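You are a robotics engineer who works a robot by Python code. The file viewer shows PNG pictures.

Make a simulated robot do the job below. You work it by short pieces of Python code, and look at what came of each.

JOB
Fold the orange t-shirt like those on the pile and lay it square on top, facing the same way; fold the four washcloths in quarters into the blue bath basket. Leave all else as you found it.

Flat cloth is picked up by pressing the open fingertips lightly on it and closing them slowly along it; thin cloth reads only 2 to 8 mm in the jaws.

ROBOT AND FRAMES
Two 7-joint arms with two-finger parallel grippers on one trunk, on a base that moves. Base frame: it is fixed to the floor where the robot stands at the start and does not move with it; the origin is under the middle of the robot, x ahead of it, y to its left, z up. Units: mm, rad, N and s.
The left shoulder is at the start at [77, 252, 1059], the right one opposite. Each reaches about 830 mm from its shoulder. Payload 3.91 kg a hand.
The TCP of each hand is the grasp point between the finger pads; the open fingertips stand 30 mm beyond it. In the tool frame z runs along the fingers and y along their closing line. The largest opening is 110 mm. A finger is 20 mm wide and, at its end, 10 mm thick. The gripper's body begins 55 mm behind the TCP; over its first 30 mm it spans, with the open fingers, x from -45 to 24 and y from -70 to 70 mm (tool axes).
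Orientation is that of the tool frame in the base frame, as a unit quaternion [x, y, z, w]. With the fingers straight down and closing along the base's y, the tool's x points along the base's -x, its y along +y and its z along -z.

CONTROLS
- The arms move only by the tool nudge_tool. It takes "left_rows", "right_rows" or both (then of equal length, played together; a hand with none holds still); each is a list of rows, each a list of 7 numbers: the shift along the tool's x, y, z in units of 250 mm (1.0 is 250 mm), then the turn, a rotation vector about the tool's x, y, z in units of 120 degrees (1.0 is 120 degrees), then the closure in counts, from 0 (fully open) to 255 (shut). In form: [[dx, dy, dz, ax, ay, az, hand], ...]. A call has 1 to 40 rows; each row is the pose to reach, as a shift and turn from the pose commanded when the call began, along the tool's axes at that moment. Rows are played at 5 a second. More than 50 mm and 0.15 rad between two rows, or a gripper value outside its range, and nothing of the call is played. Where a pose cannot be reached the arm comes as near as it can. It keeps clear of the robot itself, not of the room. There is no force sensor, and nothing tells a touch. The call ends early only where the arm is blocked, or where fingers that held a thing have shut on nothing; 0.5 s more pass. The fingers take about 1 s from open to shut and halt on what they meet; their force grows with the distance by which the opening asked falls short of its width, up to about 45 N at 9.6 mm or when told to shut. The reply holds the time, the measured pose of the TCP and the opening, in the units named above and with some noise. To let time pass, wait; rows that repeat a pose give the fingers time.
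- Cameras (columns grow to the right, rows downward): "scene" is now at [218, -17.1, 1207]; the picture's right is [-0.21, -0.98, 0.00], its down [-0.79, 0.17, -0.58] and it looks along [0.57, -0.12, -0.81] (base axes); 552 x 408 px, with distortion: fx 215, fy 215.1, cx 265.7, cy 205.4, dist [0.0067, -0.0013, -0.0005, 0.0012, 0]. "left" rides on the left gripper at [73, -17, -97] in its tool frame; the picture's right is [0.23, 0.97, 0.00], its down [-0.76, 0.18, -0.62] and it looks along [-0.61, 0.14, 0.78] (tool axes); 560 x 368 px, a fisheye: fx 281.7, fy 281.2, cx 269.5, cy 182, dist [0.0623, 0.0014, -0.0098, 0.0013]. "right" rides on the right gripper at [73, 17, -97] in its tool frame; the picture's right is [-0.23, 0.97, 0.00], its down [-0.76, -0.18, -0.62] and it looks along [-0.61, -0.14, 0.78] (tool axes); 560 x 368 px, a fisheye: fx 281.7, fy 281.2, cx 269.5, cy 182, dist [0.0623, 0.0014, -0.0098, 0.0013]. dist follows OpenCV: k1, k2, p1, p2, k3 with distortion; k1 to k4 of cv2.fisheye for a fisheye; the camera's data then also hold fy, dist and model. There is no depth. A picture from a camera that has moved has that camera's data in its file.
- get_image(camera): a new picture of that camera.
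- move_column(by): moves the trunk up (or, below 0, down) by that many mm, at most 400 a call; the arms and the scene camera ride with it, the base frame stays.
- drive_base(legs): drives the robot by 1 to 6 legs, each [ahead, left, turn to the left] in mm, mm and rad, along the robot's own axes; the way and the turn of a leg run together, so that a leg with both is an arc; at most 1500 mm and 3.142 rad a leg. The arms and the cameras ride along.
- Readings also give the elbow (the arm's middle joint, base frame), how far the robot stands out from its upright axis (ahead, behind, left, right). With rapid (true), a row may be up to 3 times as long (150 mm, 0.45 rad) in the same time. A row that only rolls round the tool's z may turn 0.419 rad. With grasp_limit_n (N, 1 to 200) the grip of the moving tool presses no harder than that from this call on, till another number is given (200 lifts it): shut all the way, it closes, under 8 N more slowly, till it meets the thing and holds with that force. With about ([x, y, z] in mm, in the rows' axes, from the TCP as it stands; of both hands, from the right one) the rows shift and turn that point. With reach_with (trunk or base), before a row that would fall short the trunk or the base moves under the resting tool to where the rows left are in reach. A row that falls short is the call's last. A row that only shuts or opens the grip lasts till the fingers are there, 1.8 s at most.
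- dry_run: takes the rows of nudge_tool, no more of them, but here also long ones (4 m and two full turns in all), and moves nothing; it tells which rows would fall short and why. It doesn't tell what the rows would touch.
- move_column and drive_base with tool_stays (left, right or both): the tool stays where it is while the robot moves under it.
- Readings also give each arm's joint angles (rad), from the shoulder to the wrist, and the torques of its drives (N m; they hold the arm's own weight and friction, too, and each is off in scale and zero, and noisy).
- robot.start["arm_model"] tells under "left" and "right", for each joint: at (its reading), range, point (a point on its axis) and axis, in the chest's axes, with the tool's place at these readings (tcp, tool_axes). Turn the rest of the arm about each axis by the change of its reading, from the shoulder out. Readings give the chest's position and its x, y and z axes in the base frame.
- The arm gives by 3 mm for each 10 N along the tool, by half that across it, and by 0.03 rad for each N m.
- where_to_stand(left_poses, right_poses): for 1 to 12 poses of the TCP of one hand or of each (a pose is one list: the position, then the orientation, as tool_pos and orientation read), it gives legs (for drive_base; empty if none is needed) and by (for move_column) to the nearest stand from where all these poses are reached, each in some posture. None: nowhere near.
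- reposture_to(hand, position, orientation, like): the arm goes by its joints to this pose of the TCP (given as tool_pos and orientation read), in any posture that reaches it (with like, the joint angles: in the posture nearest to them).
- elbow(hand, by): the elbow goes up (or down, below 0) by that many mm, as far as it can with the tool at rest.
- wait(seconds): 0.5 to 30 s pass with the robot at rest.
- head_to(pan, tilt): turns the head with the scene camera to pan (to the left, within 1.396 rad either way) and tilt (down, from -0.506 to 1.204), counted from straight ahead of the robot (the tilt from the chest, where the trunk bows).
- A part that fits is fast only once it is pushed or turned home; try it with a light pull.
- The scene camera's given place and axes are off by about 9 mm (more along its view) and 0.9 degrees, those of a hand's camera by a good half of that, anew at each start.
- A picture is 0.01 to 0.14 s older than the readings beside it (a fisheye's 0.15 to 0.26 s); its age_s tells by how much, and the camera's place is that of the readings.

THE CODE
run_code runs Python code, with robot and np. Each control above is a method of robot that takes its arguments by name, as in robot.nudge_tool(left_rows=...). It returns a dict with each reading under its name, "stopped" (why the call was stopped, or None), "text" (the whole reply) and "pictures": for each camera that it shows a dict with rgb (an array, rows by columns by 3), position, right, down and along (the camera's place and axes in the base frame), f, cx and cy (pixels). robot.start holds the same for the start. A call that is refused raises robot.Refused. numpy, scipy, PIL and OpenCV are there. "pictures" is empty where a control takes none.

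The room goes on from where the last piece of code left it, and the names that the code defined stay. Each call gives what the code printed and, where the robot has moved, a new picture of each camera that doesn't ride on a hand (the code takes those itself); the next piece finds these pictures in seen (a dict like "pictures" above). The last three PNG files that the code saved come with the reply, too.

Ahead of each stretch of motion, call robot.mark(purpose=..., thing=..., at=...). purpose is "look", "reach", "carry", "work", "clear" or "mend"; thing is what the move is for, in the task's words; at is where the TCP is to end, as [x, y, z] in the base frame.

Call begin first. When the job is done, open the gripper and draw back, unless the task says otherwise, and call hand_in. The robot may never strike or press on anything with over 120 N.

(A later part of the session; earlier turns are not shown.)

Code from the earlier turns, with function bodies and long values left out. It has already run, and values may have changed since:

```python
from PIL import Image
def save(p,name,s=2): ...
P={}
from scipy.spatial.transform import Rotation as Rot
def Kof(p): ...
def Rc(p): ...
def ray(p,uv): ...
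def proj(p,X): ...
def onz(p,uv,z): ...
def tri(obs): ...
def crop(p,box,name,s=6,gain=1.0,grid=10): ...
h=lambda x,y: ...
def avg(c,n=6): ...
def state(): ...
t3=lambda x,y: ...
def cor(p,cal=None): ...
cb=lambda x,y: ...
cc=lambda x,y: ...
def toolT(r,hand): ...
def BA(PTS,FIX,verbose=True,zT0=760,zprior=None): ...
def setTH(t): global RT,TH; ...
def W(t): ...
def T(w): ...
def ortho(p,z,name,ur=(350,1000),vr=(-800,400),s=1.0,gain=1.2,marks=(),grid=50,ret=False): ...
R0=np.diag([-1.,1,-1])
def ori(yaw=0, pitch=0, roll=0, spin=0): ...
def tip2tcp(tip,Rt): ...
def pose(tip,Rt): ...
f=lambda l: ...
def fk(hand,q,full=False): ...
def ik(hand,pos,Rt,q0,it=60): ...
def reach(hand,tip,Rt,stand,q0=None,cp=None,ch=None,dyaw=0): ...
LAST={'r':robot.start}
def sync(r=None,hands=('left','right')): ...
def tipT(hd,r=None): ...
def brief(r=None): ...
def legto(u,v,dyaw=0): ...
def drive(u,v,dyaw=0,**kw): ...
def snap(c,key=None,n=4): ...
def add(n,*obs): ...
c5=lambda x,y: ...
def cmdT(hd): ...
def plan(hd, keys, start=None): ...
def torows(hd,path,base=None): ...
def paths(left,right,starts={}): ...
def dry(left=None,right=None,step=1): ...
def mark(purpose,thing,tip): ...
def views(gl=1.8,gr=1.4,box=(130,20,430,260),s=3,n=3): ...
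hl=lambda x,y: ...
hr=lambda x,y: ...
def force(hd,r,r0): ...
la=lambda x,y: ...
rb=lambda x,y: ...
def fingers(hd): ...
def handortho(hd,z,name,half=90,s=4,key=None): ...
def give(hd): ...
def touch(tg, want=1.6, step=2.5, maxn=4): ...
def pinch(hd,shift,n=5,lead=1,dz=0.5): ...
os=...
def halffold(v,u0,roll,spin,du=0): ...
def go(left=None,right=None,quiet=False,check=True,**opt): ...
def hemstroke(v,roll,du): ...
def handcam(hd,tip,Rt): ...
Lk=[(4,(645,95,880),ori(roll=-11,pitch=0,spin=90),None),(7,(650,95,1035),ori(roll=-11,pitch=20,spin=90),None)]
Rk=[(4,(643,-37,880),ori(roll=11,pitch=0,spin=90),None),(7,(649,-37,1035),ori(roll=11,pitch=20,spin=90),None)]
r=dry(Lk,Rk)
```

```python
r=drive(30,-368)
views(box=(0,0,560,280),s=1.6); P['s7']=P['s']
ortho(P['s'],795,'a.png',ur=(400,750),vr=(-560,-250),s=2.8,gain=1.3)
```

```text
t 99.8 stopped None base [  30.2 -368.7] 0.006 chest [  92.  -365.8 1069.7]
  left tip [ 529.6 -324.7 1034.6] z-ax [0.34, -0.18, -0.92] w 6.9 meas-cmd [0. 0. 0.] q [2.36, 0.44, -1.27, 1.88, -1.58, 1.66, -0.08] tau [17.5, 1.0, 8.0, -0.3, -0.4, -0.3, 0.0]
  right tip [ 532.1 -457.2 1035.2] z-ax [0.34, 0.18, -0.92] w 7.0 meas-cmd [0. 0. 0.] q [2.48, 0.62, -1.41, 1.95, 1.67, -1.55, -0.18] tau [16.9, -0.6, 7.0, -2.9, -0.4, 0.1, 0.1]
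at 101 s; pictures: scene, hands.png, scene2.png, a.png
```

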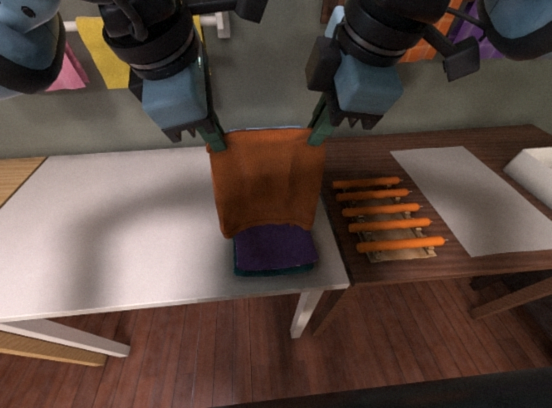

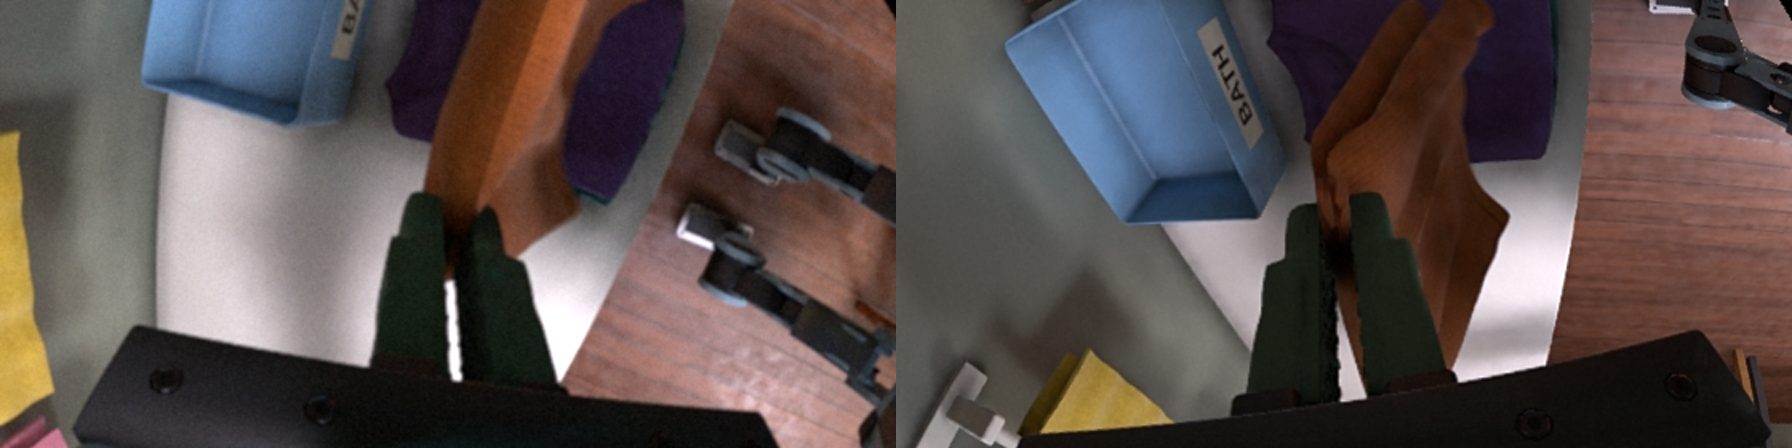

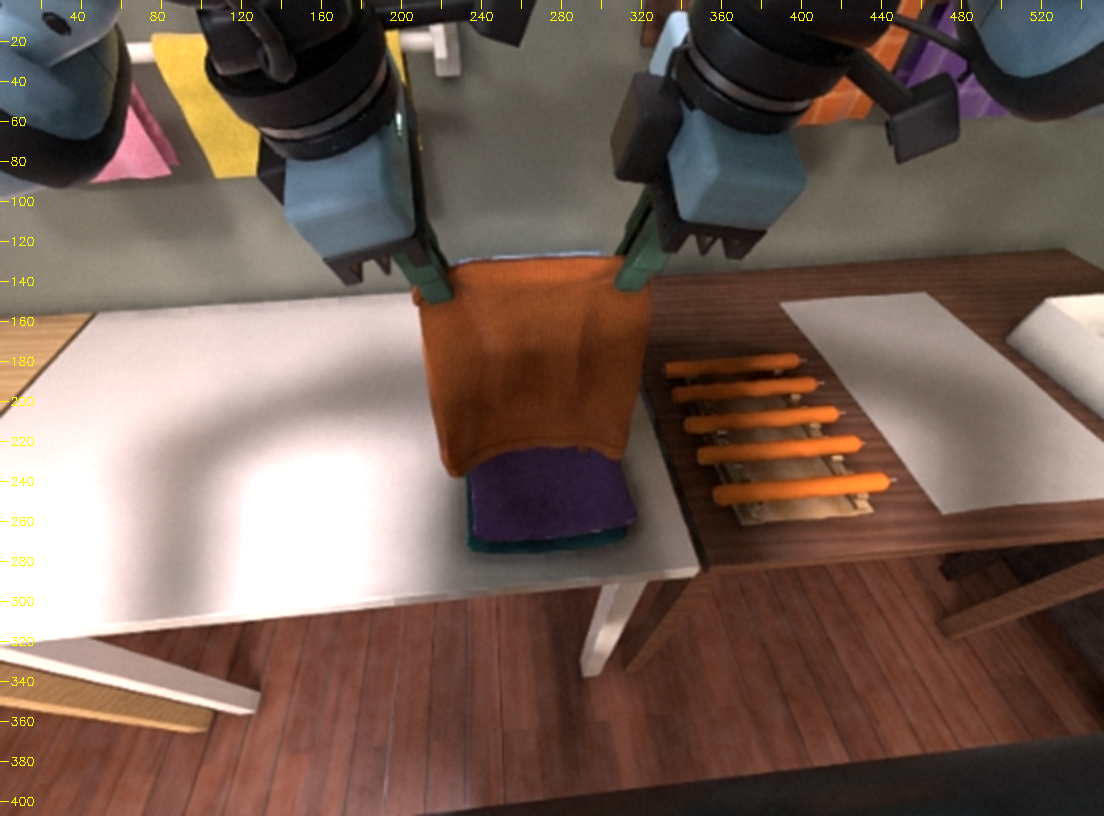

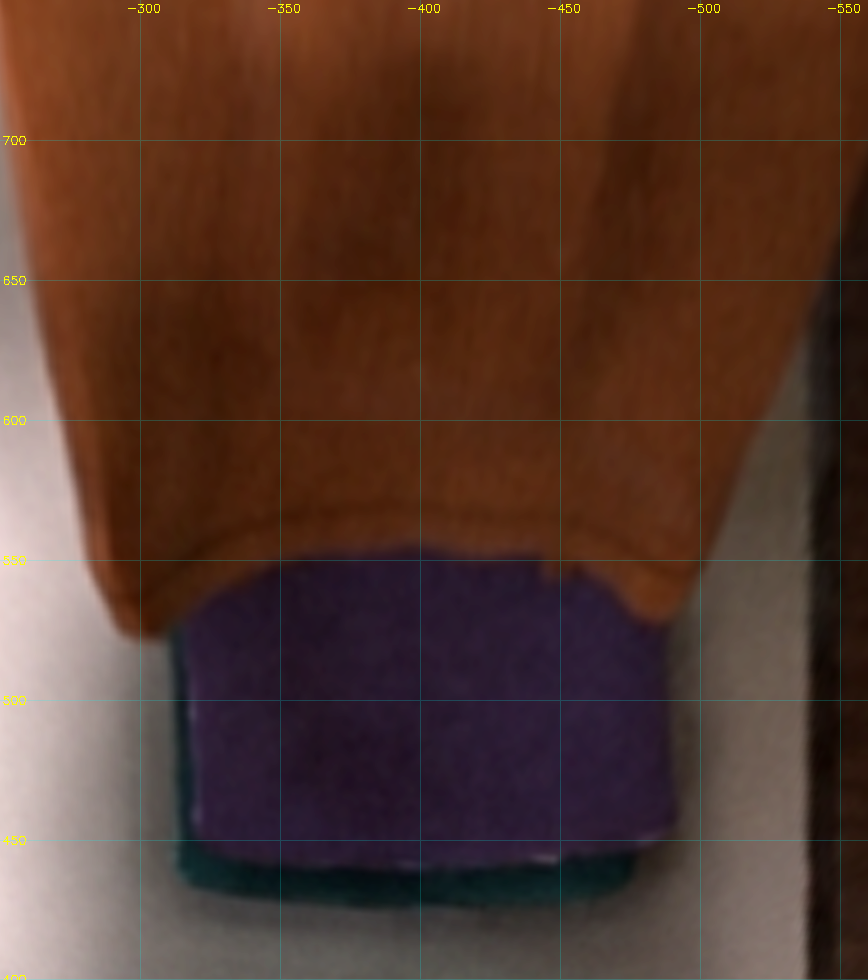

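```python
P['l7']=P['l'];P['r7']=P['r']
L7=lambda x,y:(x/1.6-.2,y/1.6-.2); R7=lambda x,y:((x-896)/1.6-.2,y/1.6-.2)
def t_(nm,*obs):
    x,e=tri([(cor(P[k]),uv) for k,uv in obs]); print(nm,T(x),np.abs(e).max().round(1)); return T(x)
t_('hem corner L',('s7',h(455,477)),('l7',L7(581,213)),('r7',R7(1509,215)))
t_('collar tip L',('s6',h(838,433)),('l7',L7(384,86)),('r4',proj(cor(P['r4']),W((662,-344,797)))))
t_('collar tip R',('s6',h(918,423)),('r7',R7(1266,42)),('r4',proj(cor(P['r4']),W((665,-445,797)))))
t_('purple NL',('s6',h(953,619)),('s7',h(478,539)),('r7',R7(1545,157)),('l7',L7(610,197)))
t_('purple NR',('s7',h(636,521)),('r3',t3(51,430)))
t_('basket FL',('s6',h(737,282)),('s3',h(786,296)),('r7',R7(1125,221)),('l7',L7(144,83)))
t_('basket NL',('s6',h(803,376)),('s3',h(850,397)),('r7',R7(1259,218)),('l7',L7(297,93)))
t_('basket FR',('s6',h(893,271)),('s3',h(959,293)),('r7',R7(1005,43)))
t_('basket NR',('s6',h(994,354)),('s5',h(1072,392)),('right',t3(143,850)))
crop(P['l7'],(200,0,460,160),'a.png',4,3,0); crop(P['r7'],(200,0,460,160),'b.png',4,3,0)
```

```text
hem corner L [ 477.6 -311.9  866.8] 4.4
collar tip L [ 660.  -343.4  793.2] 3.5
collar tip R [ 664.3 -443.8  796.5] 3.5
purple NL [ 448.5 -320.8  795.8] 3.6
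purple NR [ 450.7 -488.5  797.3] 1.3
basket FL [ 899.7 -295.4  849. ] 3.3
basket NL [ 712.9 -304.7  842.9] 13.1
basket FR [ 900.9 -537.2  849.1] 1.2
basket NR [ 711.4 -541.2  846.8] 0.8
at 101 s; pictures: a.png, b.png
```

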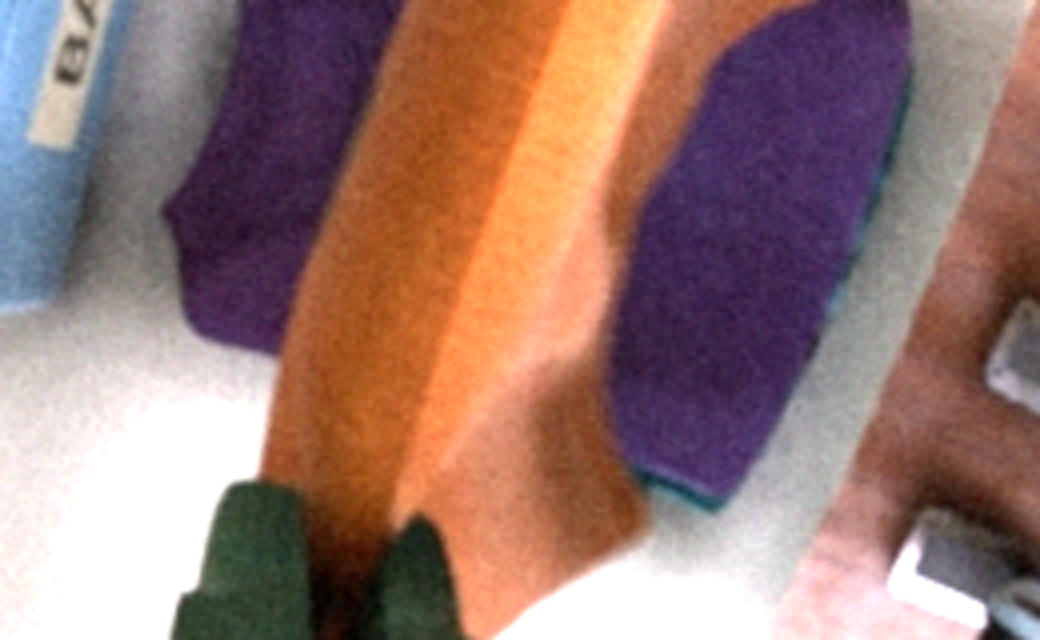

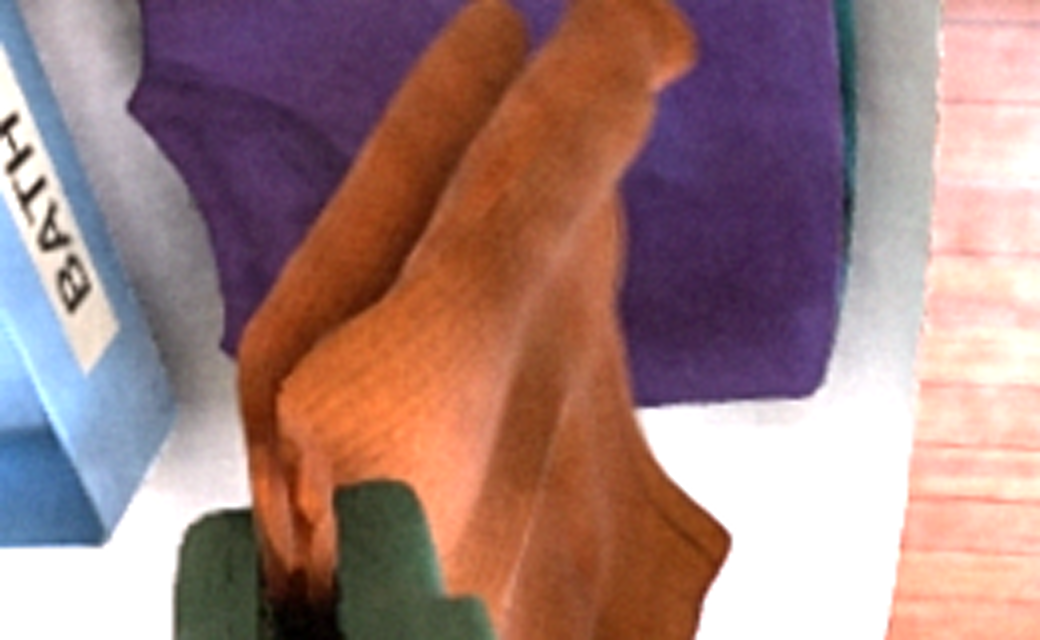

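```python
lay=[(7,697,1010,22,-395),(2,690,987,23,-395),(2,660,964,25,-396),(3,612,928,29,-397),(3,552,878,34,-399),(3,497,834,39,-401)]
def laykeys(lay,dv,du,roll): return [(n,(u+du,v+dv,z),ori(roll=roll,pitch=p,spin=90,yaw=1.5),None) for n,u,z,p,v in lay]
Lk=laykeys(lay,66,-1.7,-11); Rk=laykeys(lay,-66,1.7,11)
fin=[(3,466,816,42,-402)]
r=dry(Lk+laykeys(fin,66,-1.7,-11),Rk+laykeys(fin,-66,1.7,11))
if 'every row' in r['text']:
    mark('carry','orange t-shirt onto the pile',(466,-402,816))
    go(Lk,Rk); views(box=(0,0,560,280),s=1.6); ortho(P['s'],808,'a.png',ur=(400,750),vr=(-560,-250),s=2.8,gain=1.8)
```

```text
left 23 rows, max step [35.308, 0.031]
right 23 rows, max step [35.51, 0.031]
right hand would fall short: row 23 (row 23: joint 4 at its end (1 is at the shoulder); short by 4.0 mm and 0.0 rad; the last pose is in reach with the trunk moved by 50.0 mm; with reach_with the robot looks for a place from which the rows are in reach)
at 101 s; pictures: scene
```

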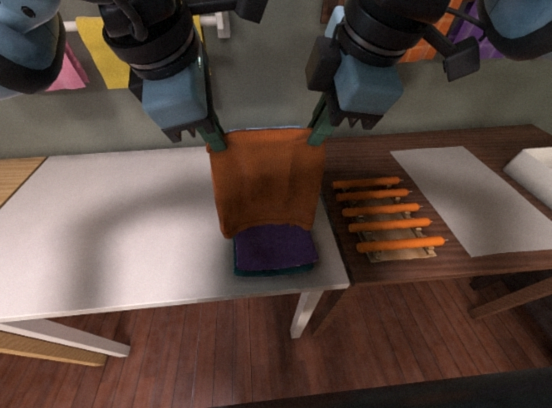

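```python
lay=[(7,697,1010,21,-395),(2,690,987,22,-395),(2,660,964,23,-396),(3,612,928,25,-397),(3,552,878,28,-399),(3,497,834,31,-401)]
Lk=laykeys(lay,66,-1.7,-11); Rk=laykeys(lay,-66,1.7,11)
fin=[(3,466,816,33,-402)]
r=dry(Lk+laykeys(fin,66,-1.7,-11),Rk+laykeys(fin,-66,1.7,11))
if 'every row' in r['text']:
    mark('carry','orange t-shirt onto the pile',(466,-402,816))
    go(Lk,Rk); views(box=(0,0,560,280),s=1.6); ortho(P['s'],808,'a.png',ur=(400,750),vr=(-560,-250),s=2.8,gain=1.8)
```

```text
left 23 rows, max step [35.392, 0.018]
right 23 rows, max step [35.594, 0.018]
every row is in reach
t 105.3 stopped None base [  30.1 -368.9] 0.006 chest [  91.4 -366.8 1070.9]
  left tip [ 494.9 -336.   834.9] z-ax [0.51, -0.15, -0.84] w 6.7 meas-cmd [-0.3 -1.   1. ] q [2.02, 0.44, -1.6, 2.23, -2.26, 1.53, 0.3] tau [15.4, -0.2, 7.1, 2.0, -0.6, -0.1, 0.0]
  right tip [ 498.4 -467.5  834.4] z-ax [0.51, 0.18, -0.84] w 7.0 meas-cmd [-0.2 -0.6  0.5] q [2.11, 0.72, -1.7, 2.36, 0.9, -1.35, 0.19] tau [14.5, 0.1, 6.2, 0.1, -0.6, 0.2, 0.1]
at 106 s; pictures: scene, hands.png, scene2.png, a.png
```

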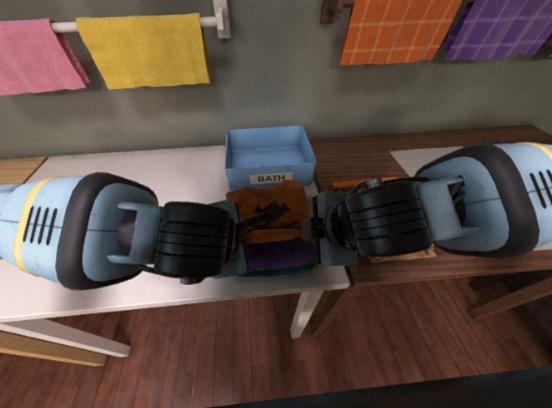

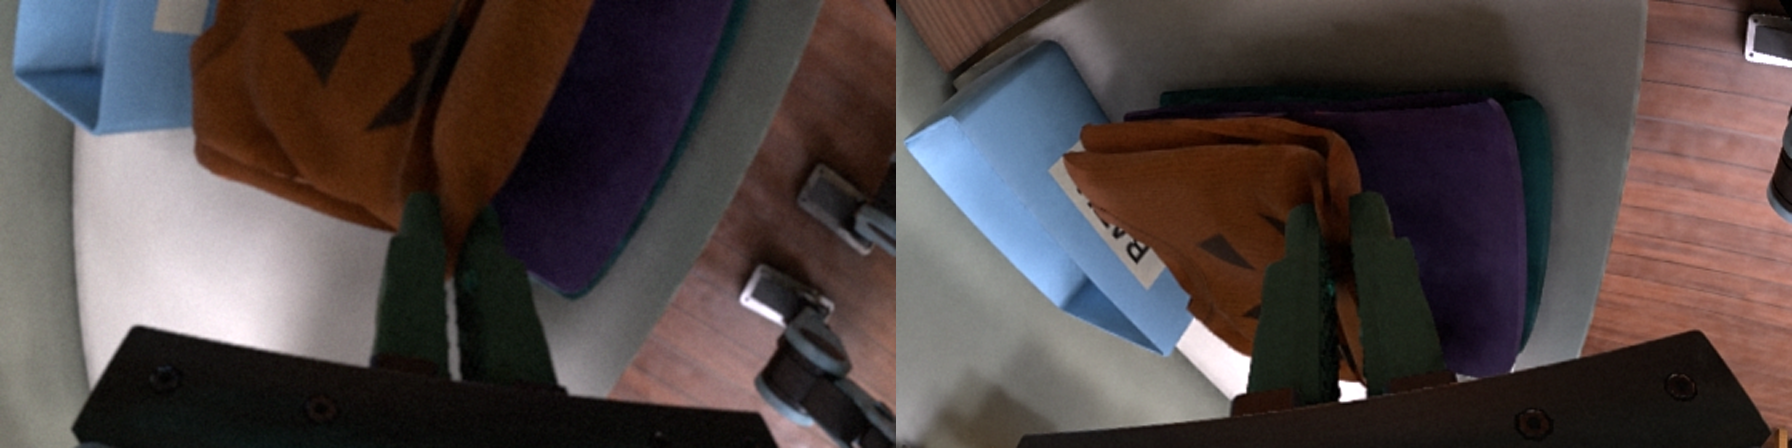

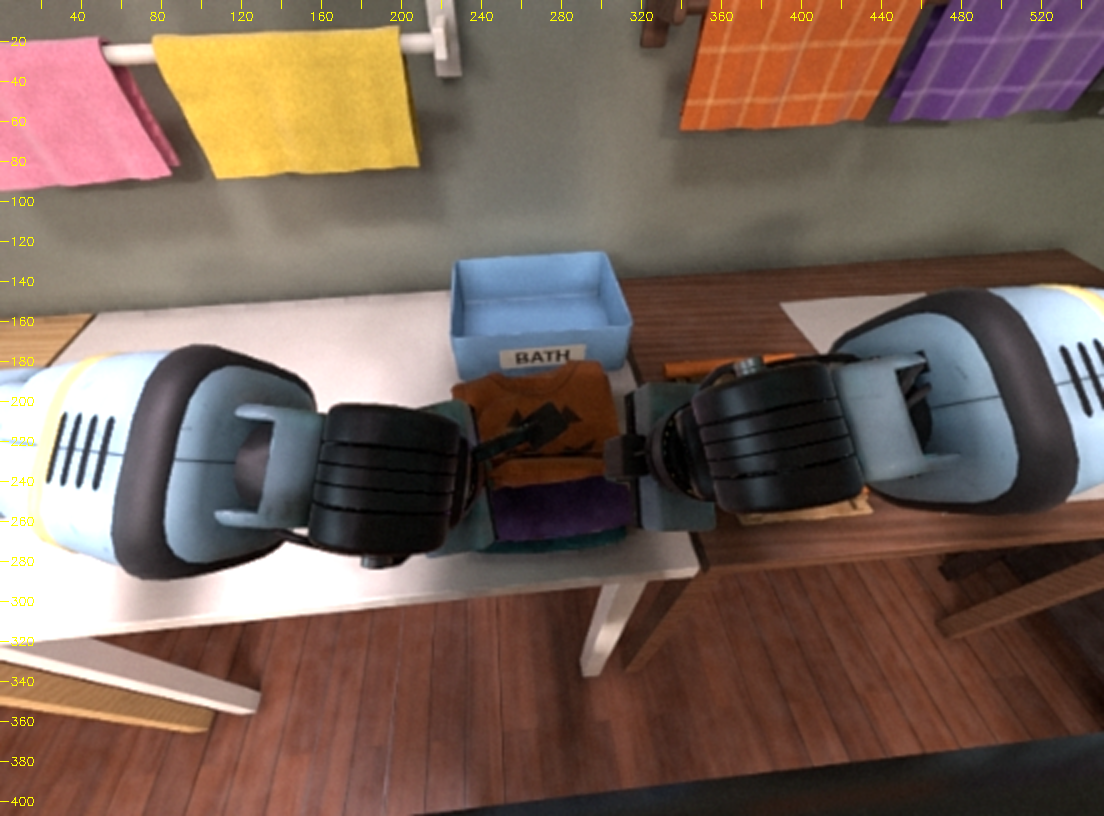

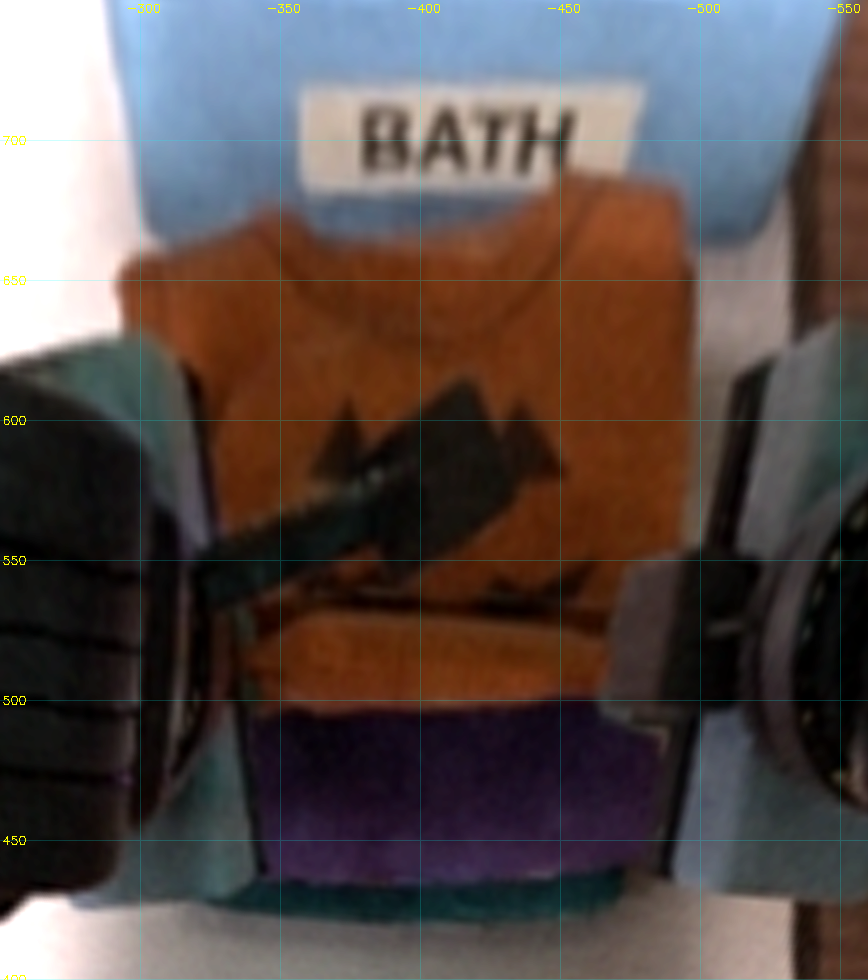

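```python
fin=[(4,467,814,33,-403)]
go(laykeys(fin,66,-1.7,-11),laykeys(fin,-66,1.7,11)); views(box=(0,0,560,280),s=1.6); ortho(P['s'],810,'a.png',ur=(400,750),vr=(-560,-250),s=2.8,gain=1.8)
```

```text
t 107.0 stopped None base [  30.1 -368.9] 0.006 chest [  91.3 -366.8 1070.8]
  left tip [ 465.5 -337.5  816. ] z-ax [0.55, -0.14, -0.82] w 6.9 meas-cmd [ 0.  -0.6  1.9] q [1.98, 0.41, -1.66, 2.32, -2.4, 1.61, 0.42] tau [13.0, -0.5, 5.4, 3.4, 0.4, -0.1, 0.1]
  right tip [ 468.7 -469.5  815.5] z-ax [0.54, 0.17, -0.82] w 7.3 meas-cmd [-0.1 -0.5  1.4] q [2.05, 0.72, -1.74, 2.46, 0.74, -1.43, 0.3] tau [12.1, -0.1, 4.3, 1.2, 0.2, 0.0, 0.2]
at 108 s; pictures: scene, hands.png, scene2.png, a.png
```

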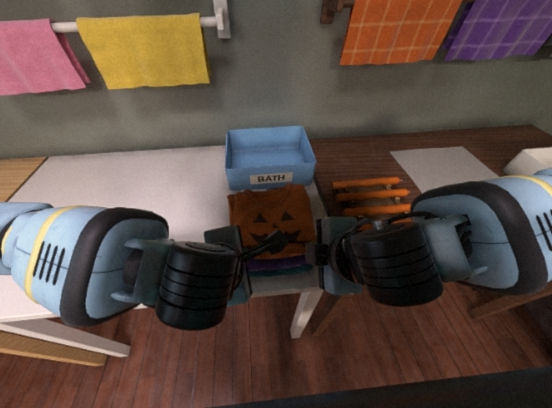

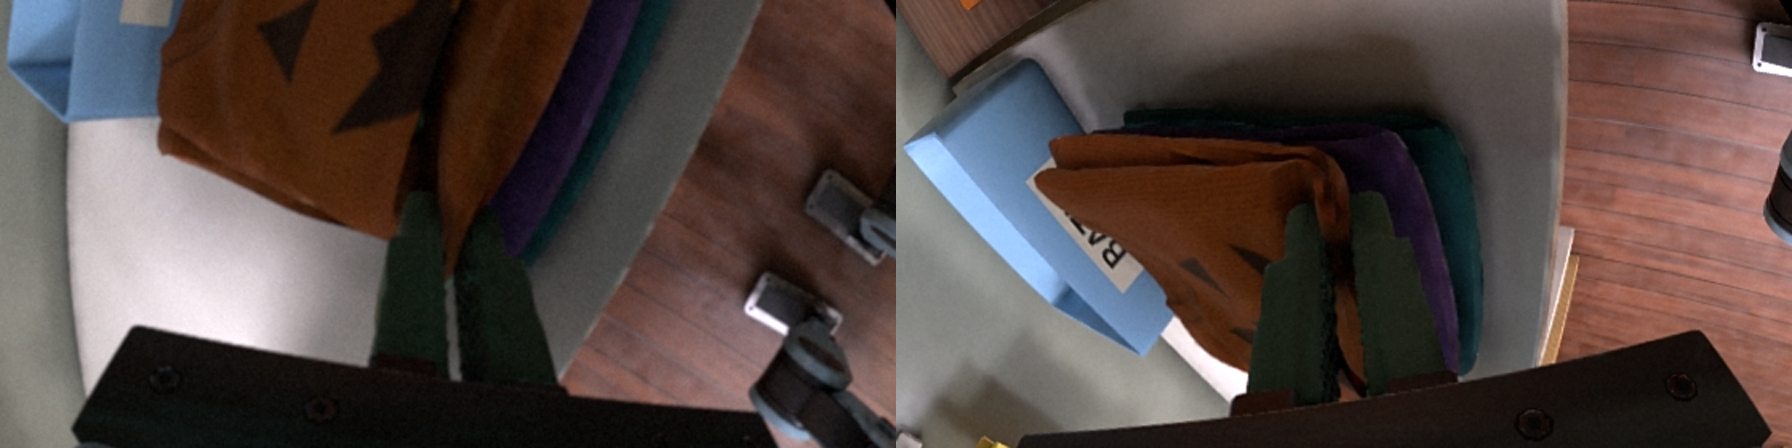

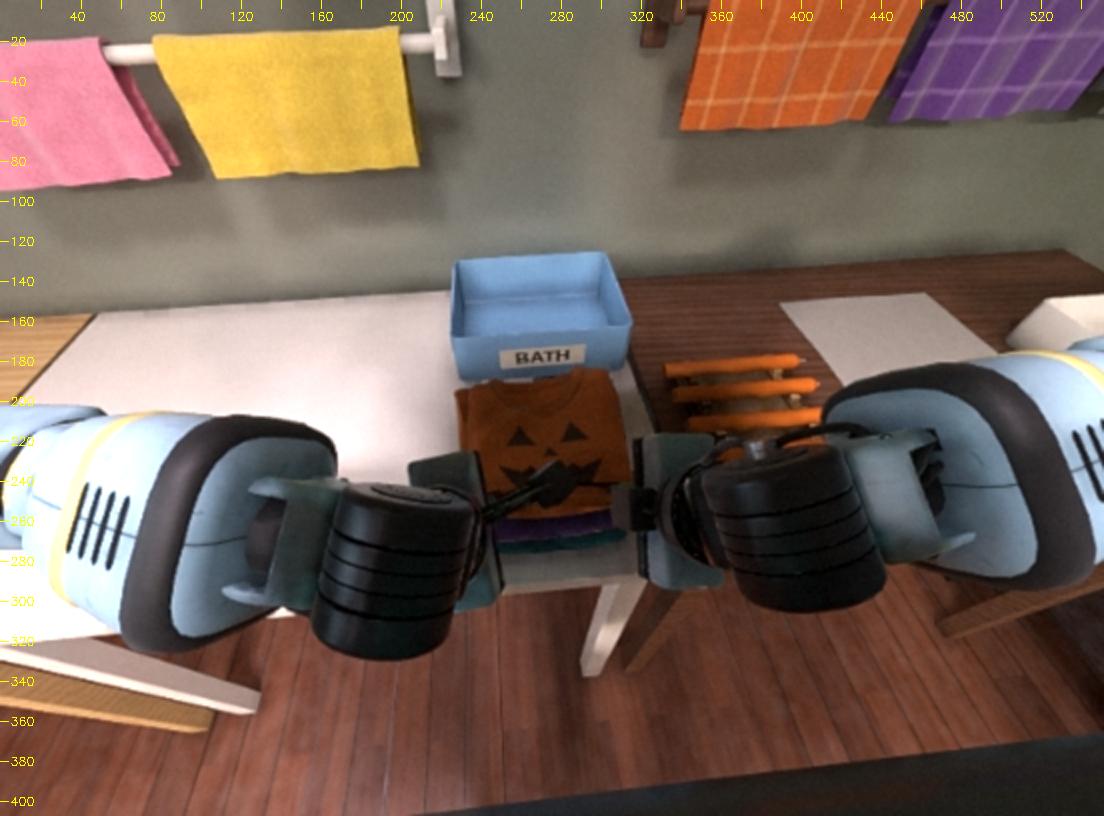

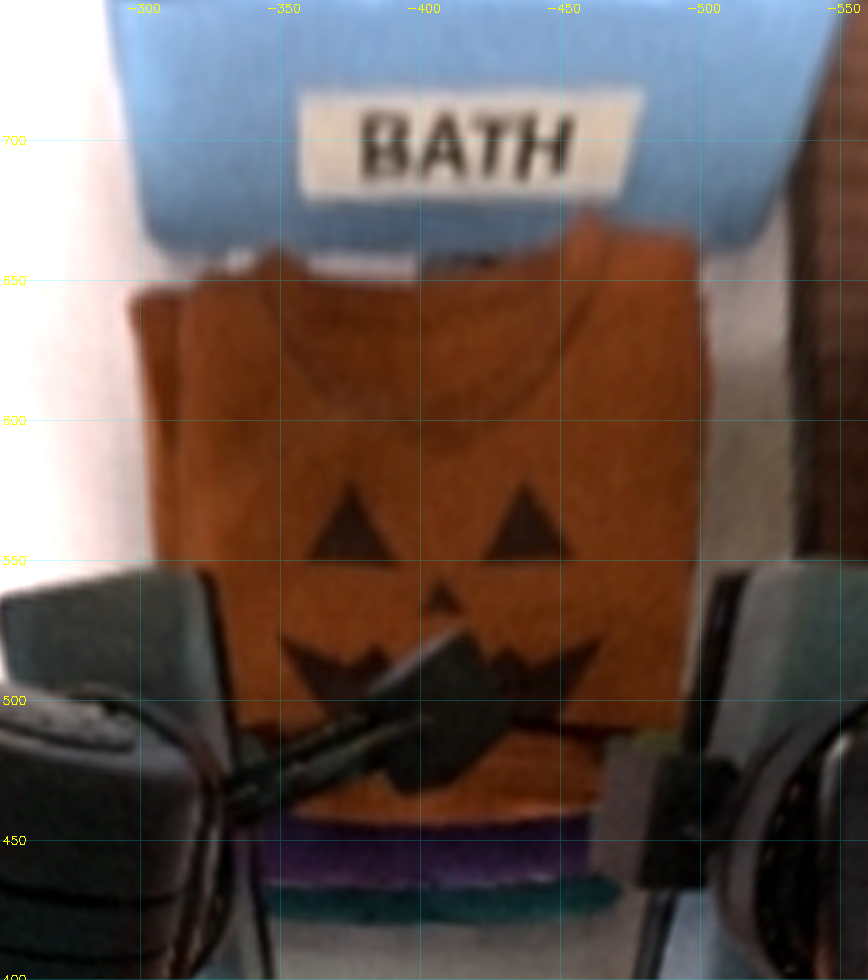

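```python
mark('clear','orange t-shirt',(520,-400,930))
def rel(v,roll,dv): return [(2,(464,v,821),ori(roll=roll,pitch=30,spin=90,yaw=1.5),26),(3,(440,v,830),ori(roll=roll,pitch=22,spin=90,yaw=1.5),32),(3,(442,v+dv*.15,875),ori(roll=roll,pitch=12,spin=90),36),(6,(520,v+dv,945),ori(roll=roll,pitch=15,spin=90),40)]
Lk=rel(-337,-11,70);Rk=rel(-469,11,-50)
r=dry(Lk,Rk)
if 'every row' in r['text']:
    go(Lk,Rk); views(box=(0,0,560,280),s=1.6); ortho(P['s'],812,'a.png',ur=(400,750),vr=(-560,-250),s=2.8,gain=1.8)
```

```text
left 14 rows, max step [27.279, 0.072]
right 14 rows, max step [25.556, 0.067]
every row is in reach
t 111.1 stopped None base [  30.1 -368.9] 0.006 chest [  91.5 -366.7 1070.1]
  left tip [ 519.9 -267.8  945.2] z-ax [0.26, -0.18, -0.95] w 39.6 meas-cmd [-0.1 -0.8  0.3] q [2.18, 0.64, -1.31, 2.04, -1.64, 1.57, -0.16] tau [16.7, -0.2, 7.6, 0.9, -0.3, -0.3, 0.1]
  right tip [ 519.6 -519.5  945.1] z-ax [0.26, 0.19, -0.95] w 39.1 meas-cmd [-0.4 -0.5  0.2] q [2.32, 0.84, -1.48, 2.1, 1.6, -1.45, -0.25] tau [16.0, -0.4, 7.3, -1.6, -0.1, 0.2, 0.0]
at 111 s; pictures: scene, hands.png, scene2.png, a.png
```

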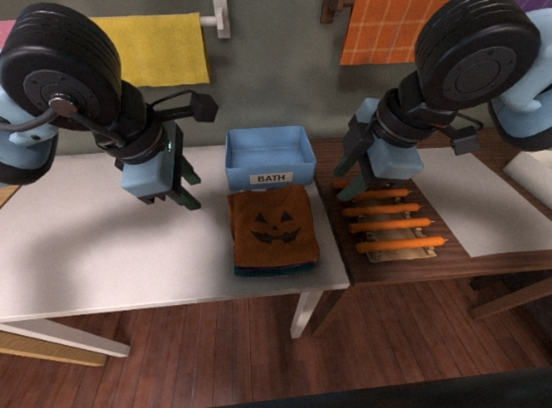

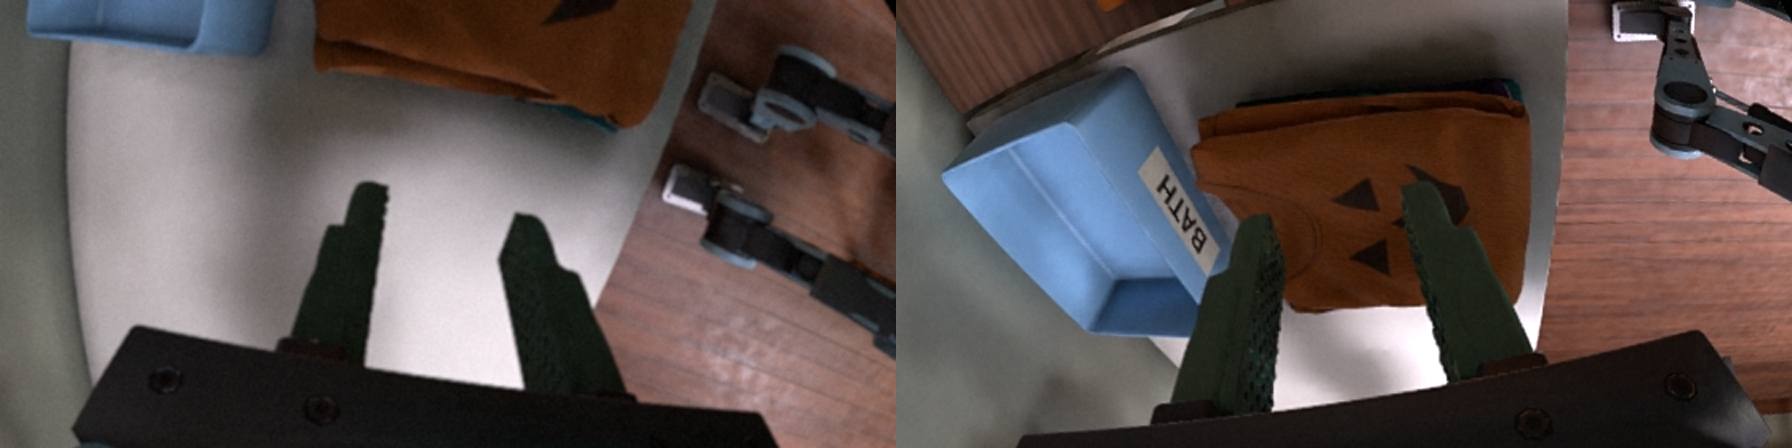

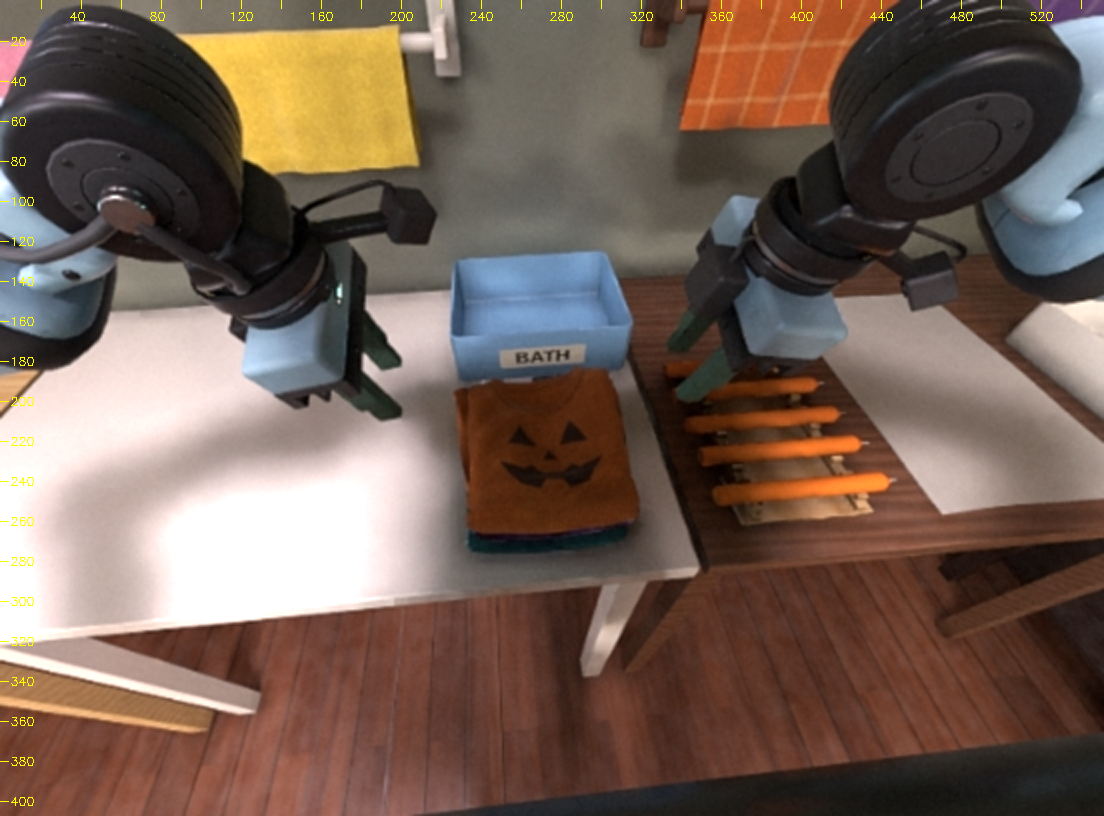

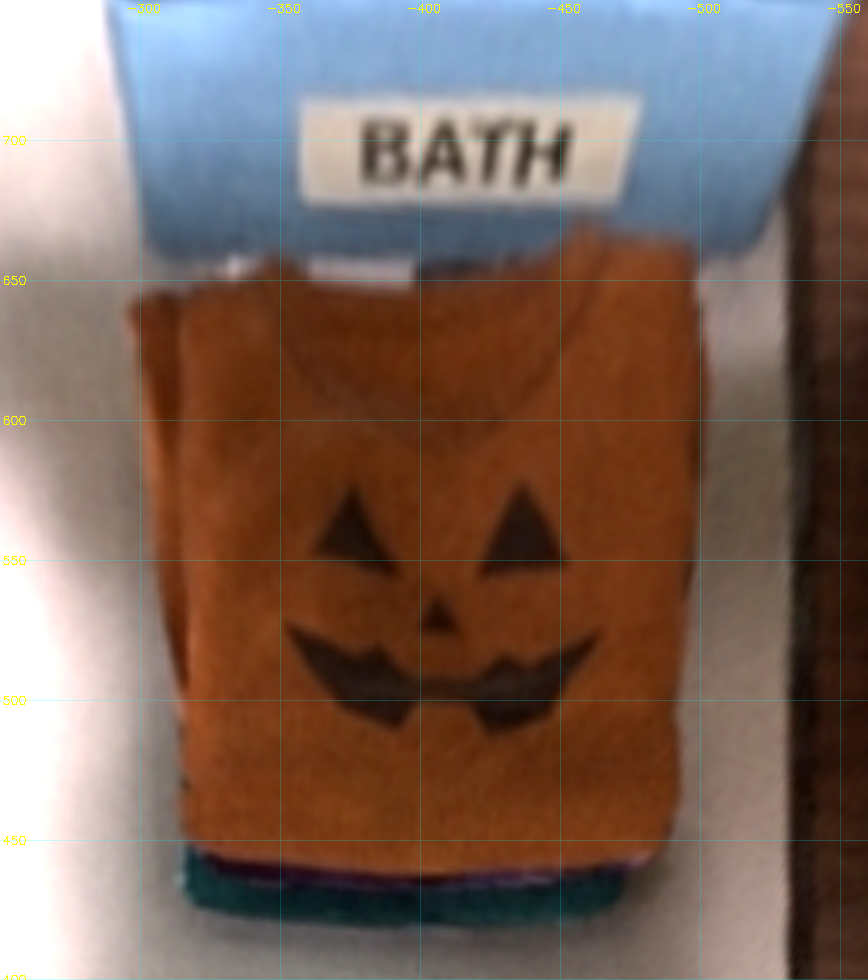

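```python
P['r8']=snap('right',None,6); P['s8']=P['s']
crop(P['r8'],(160,30,420,220),'a.png',4,2.6,0)
crop(P['s7'],(0,0,130,110),'b.png',7,1.2,10)
crop(P['s6'],(60,0,460,120),'c.png',4,1.2,10)
t_('shoulder R',('s8',h(606,371)),('r8',R7(1194,148)))
t_('eye R top',('s8',h(571,422)),('r8',R7(1373,178)))
t_('nose NR',('s8',h(636,517)),('r8',R7(1526,116)))
```

```text
shoulder R [ 644.  -491.3  830.3] 2.9
eye R top [ 550.9 -438.8  826.9] 7.4
nose NR [ 446.6 -480.7  819.3] 3.6
at 111 s; pictures: a.png, b.png, c.png
```

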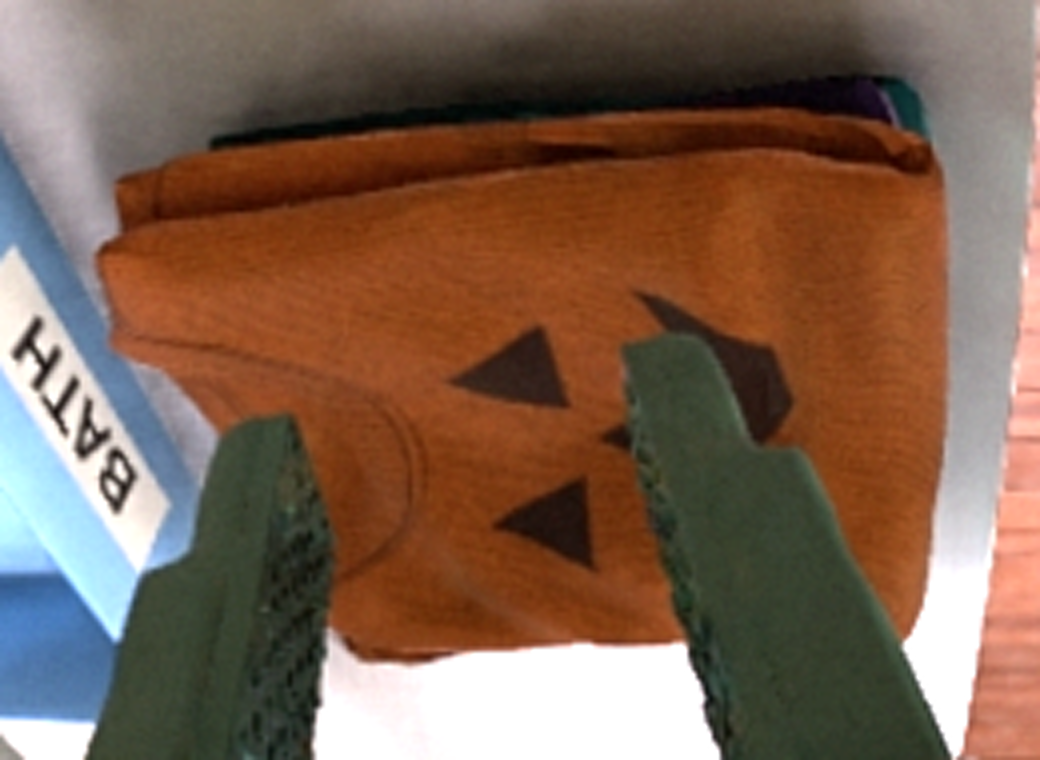

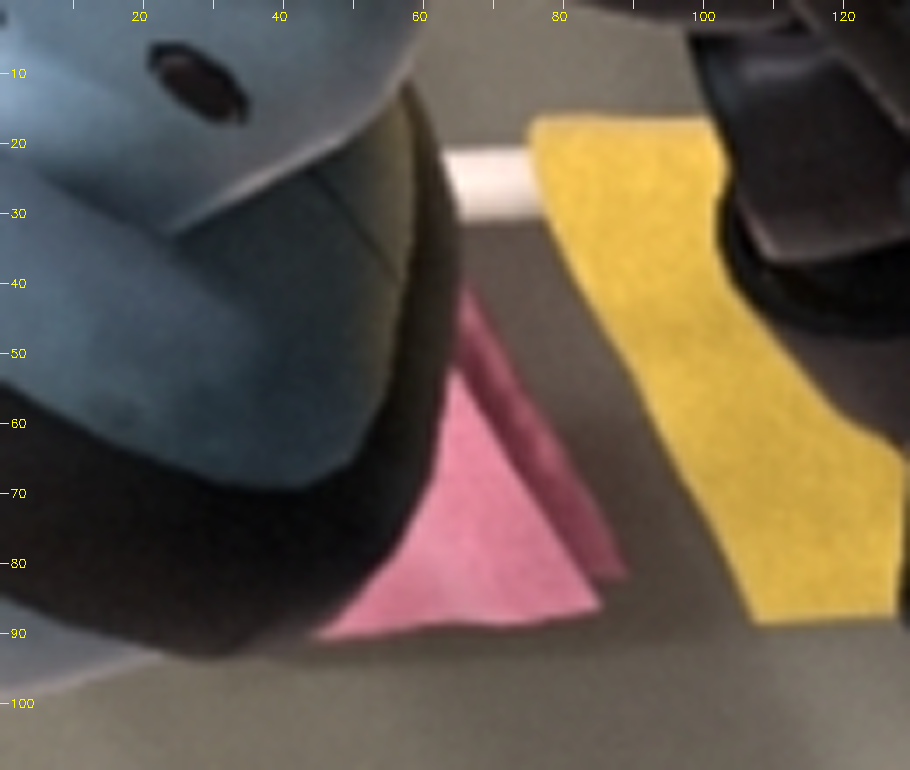

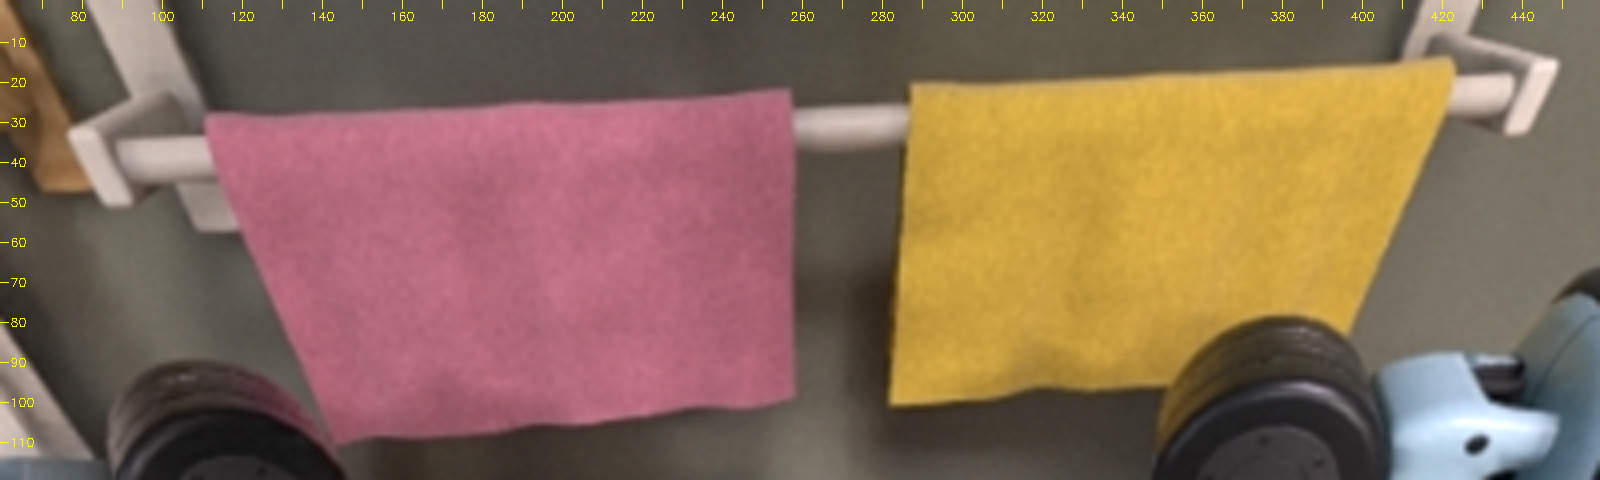

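```python
c6=lambda x,y:(60+x/4-.375,y/4-.375); c7=lambda x,y:(x/7-.43,y/7-.43)
t_('yelTL',('s6',c6(912,84)),('s7',c7(535,118)),('up',cc(558,381)),('s3',h(641,44)))
t_('yelBL',('s6',c6(890,406)),('s7',c7(755,625)),('up',cc(548,555)),('s3',h(617,205)))
t_('pinkBR',('s6',c6(795,398)),('s7',c7(602,608)),('up',cc(480,547)),('s3',h(569,199)))
t_('pinkBL',('s6',c6(335,444)),('up',cc(160,555)),('s2',h(250,240)),('scene',h(364,87)))
t_('pinkTL',('s6',c6(208,115)),('up',cc(153,381)),('s2',h(199,115)))
t_('yelTR',('s6',c6(1452,58)),('s8',h(398,27)),('up',cc(909,380)))
t_('yelBR',('s8',h(419,166)),('up',cc(887,555)),('s3',h(852,197)))
t_('rail at yelL',('s6',c6(908,125)),('s7',c7(535,183)),('up',cc(557,398)))
t_('bracket R top',('s6',c6(1547,60)),('s8',h(446,17)),('up',cc(970,383)))
t_('bracket R bot',('s6',c6(1516,133)),('s8',h(449,71)),('up',cc(968,419)))
def onu(p,uv,u):
    p=cor(p); d=T(ray(p,uv)); o=T(p['position']); return o+d*((u-o[0])/d[...,0])[...,None]
for u in [872,862]:
    print(u); print(onu(P['up'],[cc(134,101),cc(488,97),cc(563,96),cc(934,89),cc(143,286),cc(481,289),cc(557,290),cc(902,277),cc(525,105),cc(525,124),cc(520,389),cc(520,408)],u))
print('table far edge',T(onz(cor(P['s3']),[h(400,330),h(700,326)],762)))
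print('post',onu(P['up'],[cc(81,68),cc(119,68),cc(930,52),cc(974,52),cc(118,429),cc(921,429)],935))
```

```text
yelTL [ 866.1  -31.6 1134.5] 0.5
yelBL [ 850.6  -26.1 1002.2] 0.5
pinkBR [ 857.2   25.7 1006.7] 0.1
pinkBL [863.6 278.5 995. ] 0.6
pinkTL [ 892.8  282.  1129.8] 0.5
yelTR [ 862.1 -280.6 1135.2] 1.2
yelBR [ 848.4 -276.  1006. ] 0.4
rail at yelL [ 854.1  -29.3 1123. ] 1.3
bracket R top [ 868.7 -330.1 1134.7] 2.8
bracket R bot [ 861.9 -327.7 1103.2] 4.5
872
[[ 872.   269.4 1334.7]
 [ 872.    22.  1333.7]
 [ 872.   -29.4 1333.6]
 [ 872.  -276.9 1333.7]
 [ 872.   275.3 1206.4]
 [ 872.    25.8 1202.6]
 [ 872.   -29.3 1201.5]
 [ 872.  -272.4 1208.8]
 [ 872.    -3.5 1328.2]
 [ 872.    -3.8 1315.8]
 [ 872.    -3.9 1128. ]
 [ 872.    -4.1 1113.3]]
862
[[ 862.   265.8 1333.7]
 [ 862.    22.3 1332.7]
 [ 862.   -28.2 1332.6]
 [ 862.  -271.9 1332.7]
 [ 862.   271.7 1207.4]
 [ 862.    26.1 1203.6]
 [ 862.   -28.1 1202.6]
 [ 862.  -267.4 1209.7]
 [ 862.    -2.8 1327.2]
 [ 862.    -3.1 1315.1]
 [ 862.    -3.1 1130.2]
 [ 862.    -3.4 1115.8]]
table far edge [[ 945.6  289.4  762. ]
 [ 945.  -207.9  762. ]]
post [[ 935.   330.8 1365.4]
 [ 935.   301.3 1365. ]
 [ 935.  -302.2 1365.6]
 [ 935.  -333.5 1365. ]
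 [ 935.   331.8 1079.6]
 [ 935.  -334.7 1079.7]]
at 111 s; pictures: none, as the robot has not moved
```

```python
def ori2(pitch=0,roll=0,spin=90,yaw=0):
    return Rot.from_euler('z',yaw,degrees=True).as_matrix()@Rot.from_euler('y',-pitch,degrees=True).as_matrix()@Rot.from_euler('x',roll,degrees=True).as_matrix()@Rot.from_euler('z',spin,degrees=True).as_matrix()@R0
def onv(p,uv,v):
    p=cor(p); d=T(ray(p,uv)); o=T(p['position']); return o+d*((v-o[1])/d[...,1])[...,None]
print('pink back corner',onv(P['s7'],c7(627,577),25.7),onv(P['s7'],c7(602,608),25.7))
qL=LAST['r']['left_joint angles']; qR=LAST['r']['right_joint angles']
for pit in [45,55,65]:
  for u0 in [150,180]:
    for hd,dv,q0,ro in [('left',95,qL,-10),('right',-95,qR,10)]:
        q,e1,e2=reach(hd,(873,-155+dv,1318),ori2(pit,ro),(u0,-155),q0); print(pit,u0,hd,np.round(q,2).tolist(),round(e1),round(e2,2))
for pit in [45,60]:
    print(pit,robot.where_to_stand(left_poses=f([pose((873,-60,1318),ori2(pit,-10)),pose((873,-60,1118),ori2(pit,-10)),pose((600,-30,775),ori2(30,-10))]),
  right_poses=f([pose((873,-250,1318),ori2(pit,10)),pose((873,-250,1118),ori2(pit,10)),pose((600,-220,775),ori2(30,10)),pose((805,-400,790),ori(pitch=10))]))['text'])
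```

```text
pink back corner [ 879.8   25.7 1008.6] [ 857.2   25.7 1006.6]
45 150 left [2.8, -0.1, -1.19, 0.19, -1.81, 1.47, -1.31] 4 0.01
45 150 right [2.82, -0.1, -1.34, 0.19, 1.48, -1.46, -1.31] 4 0.01
45 180 left [2.76, 0.09, -1.19, 0.64, -1.81, 1.56, -1.07] 0 0.0
45 180 right [2.8, 0.11, -1.33, 0.64, 1.47, -1.52, -1.06] 0 0.0
55 150 left [2.68, 0.16, -1.18, 0.81, -1.93, 1.41, -1.01] 0 0.0
55 150 right [2.73, 0.18, -1.32, 0.81, 1.34, -1.35, -0.99] 0 0.0
55 180 left [2.68, 0.24, -1.18, 1.01, -1.92, 1.47, -0.9] 0 0.0
55 180 right [2.74, 0.26, -1.32, 1.01, 1.33, -1.4, -0.88] 0 0.0
65 150 left [2.61, 0.28, -1.19, 1.1, -2.07, 1.31, -0.86] 0 0.0
65 150 right [2.68, 0.3, -1.33, 1.1, 1.18, -1.24, -0.83] 0 0.0
65 180 left [2.62, 0.34, -1.18, 1.25, -2.07, 1.37, -0.78] 0 0.0
65 180 right [2.7, 0.36, -1.32, 1.24, 1.18, -1.3, -0.74] 0 0.0
45 legs: [[225.0, 150.0, 0.0]]
by: 100.0
60 legs: [[225.0, 150.0, 0.0]]
by: 100.0
at 111 s; pictures: scene
```

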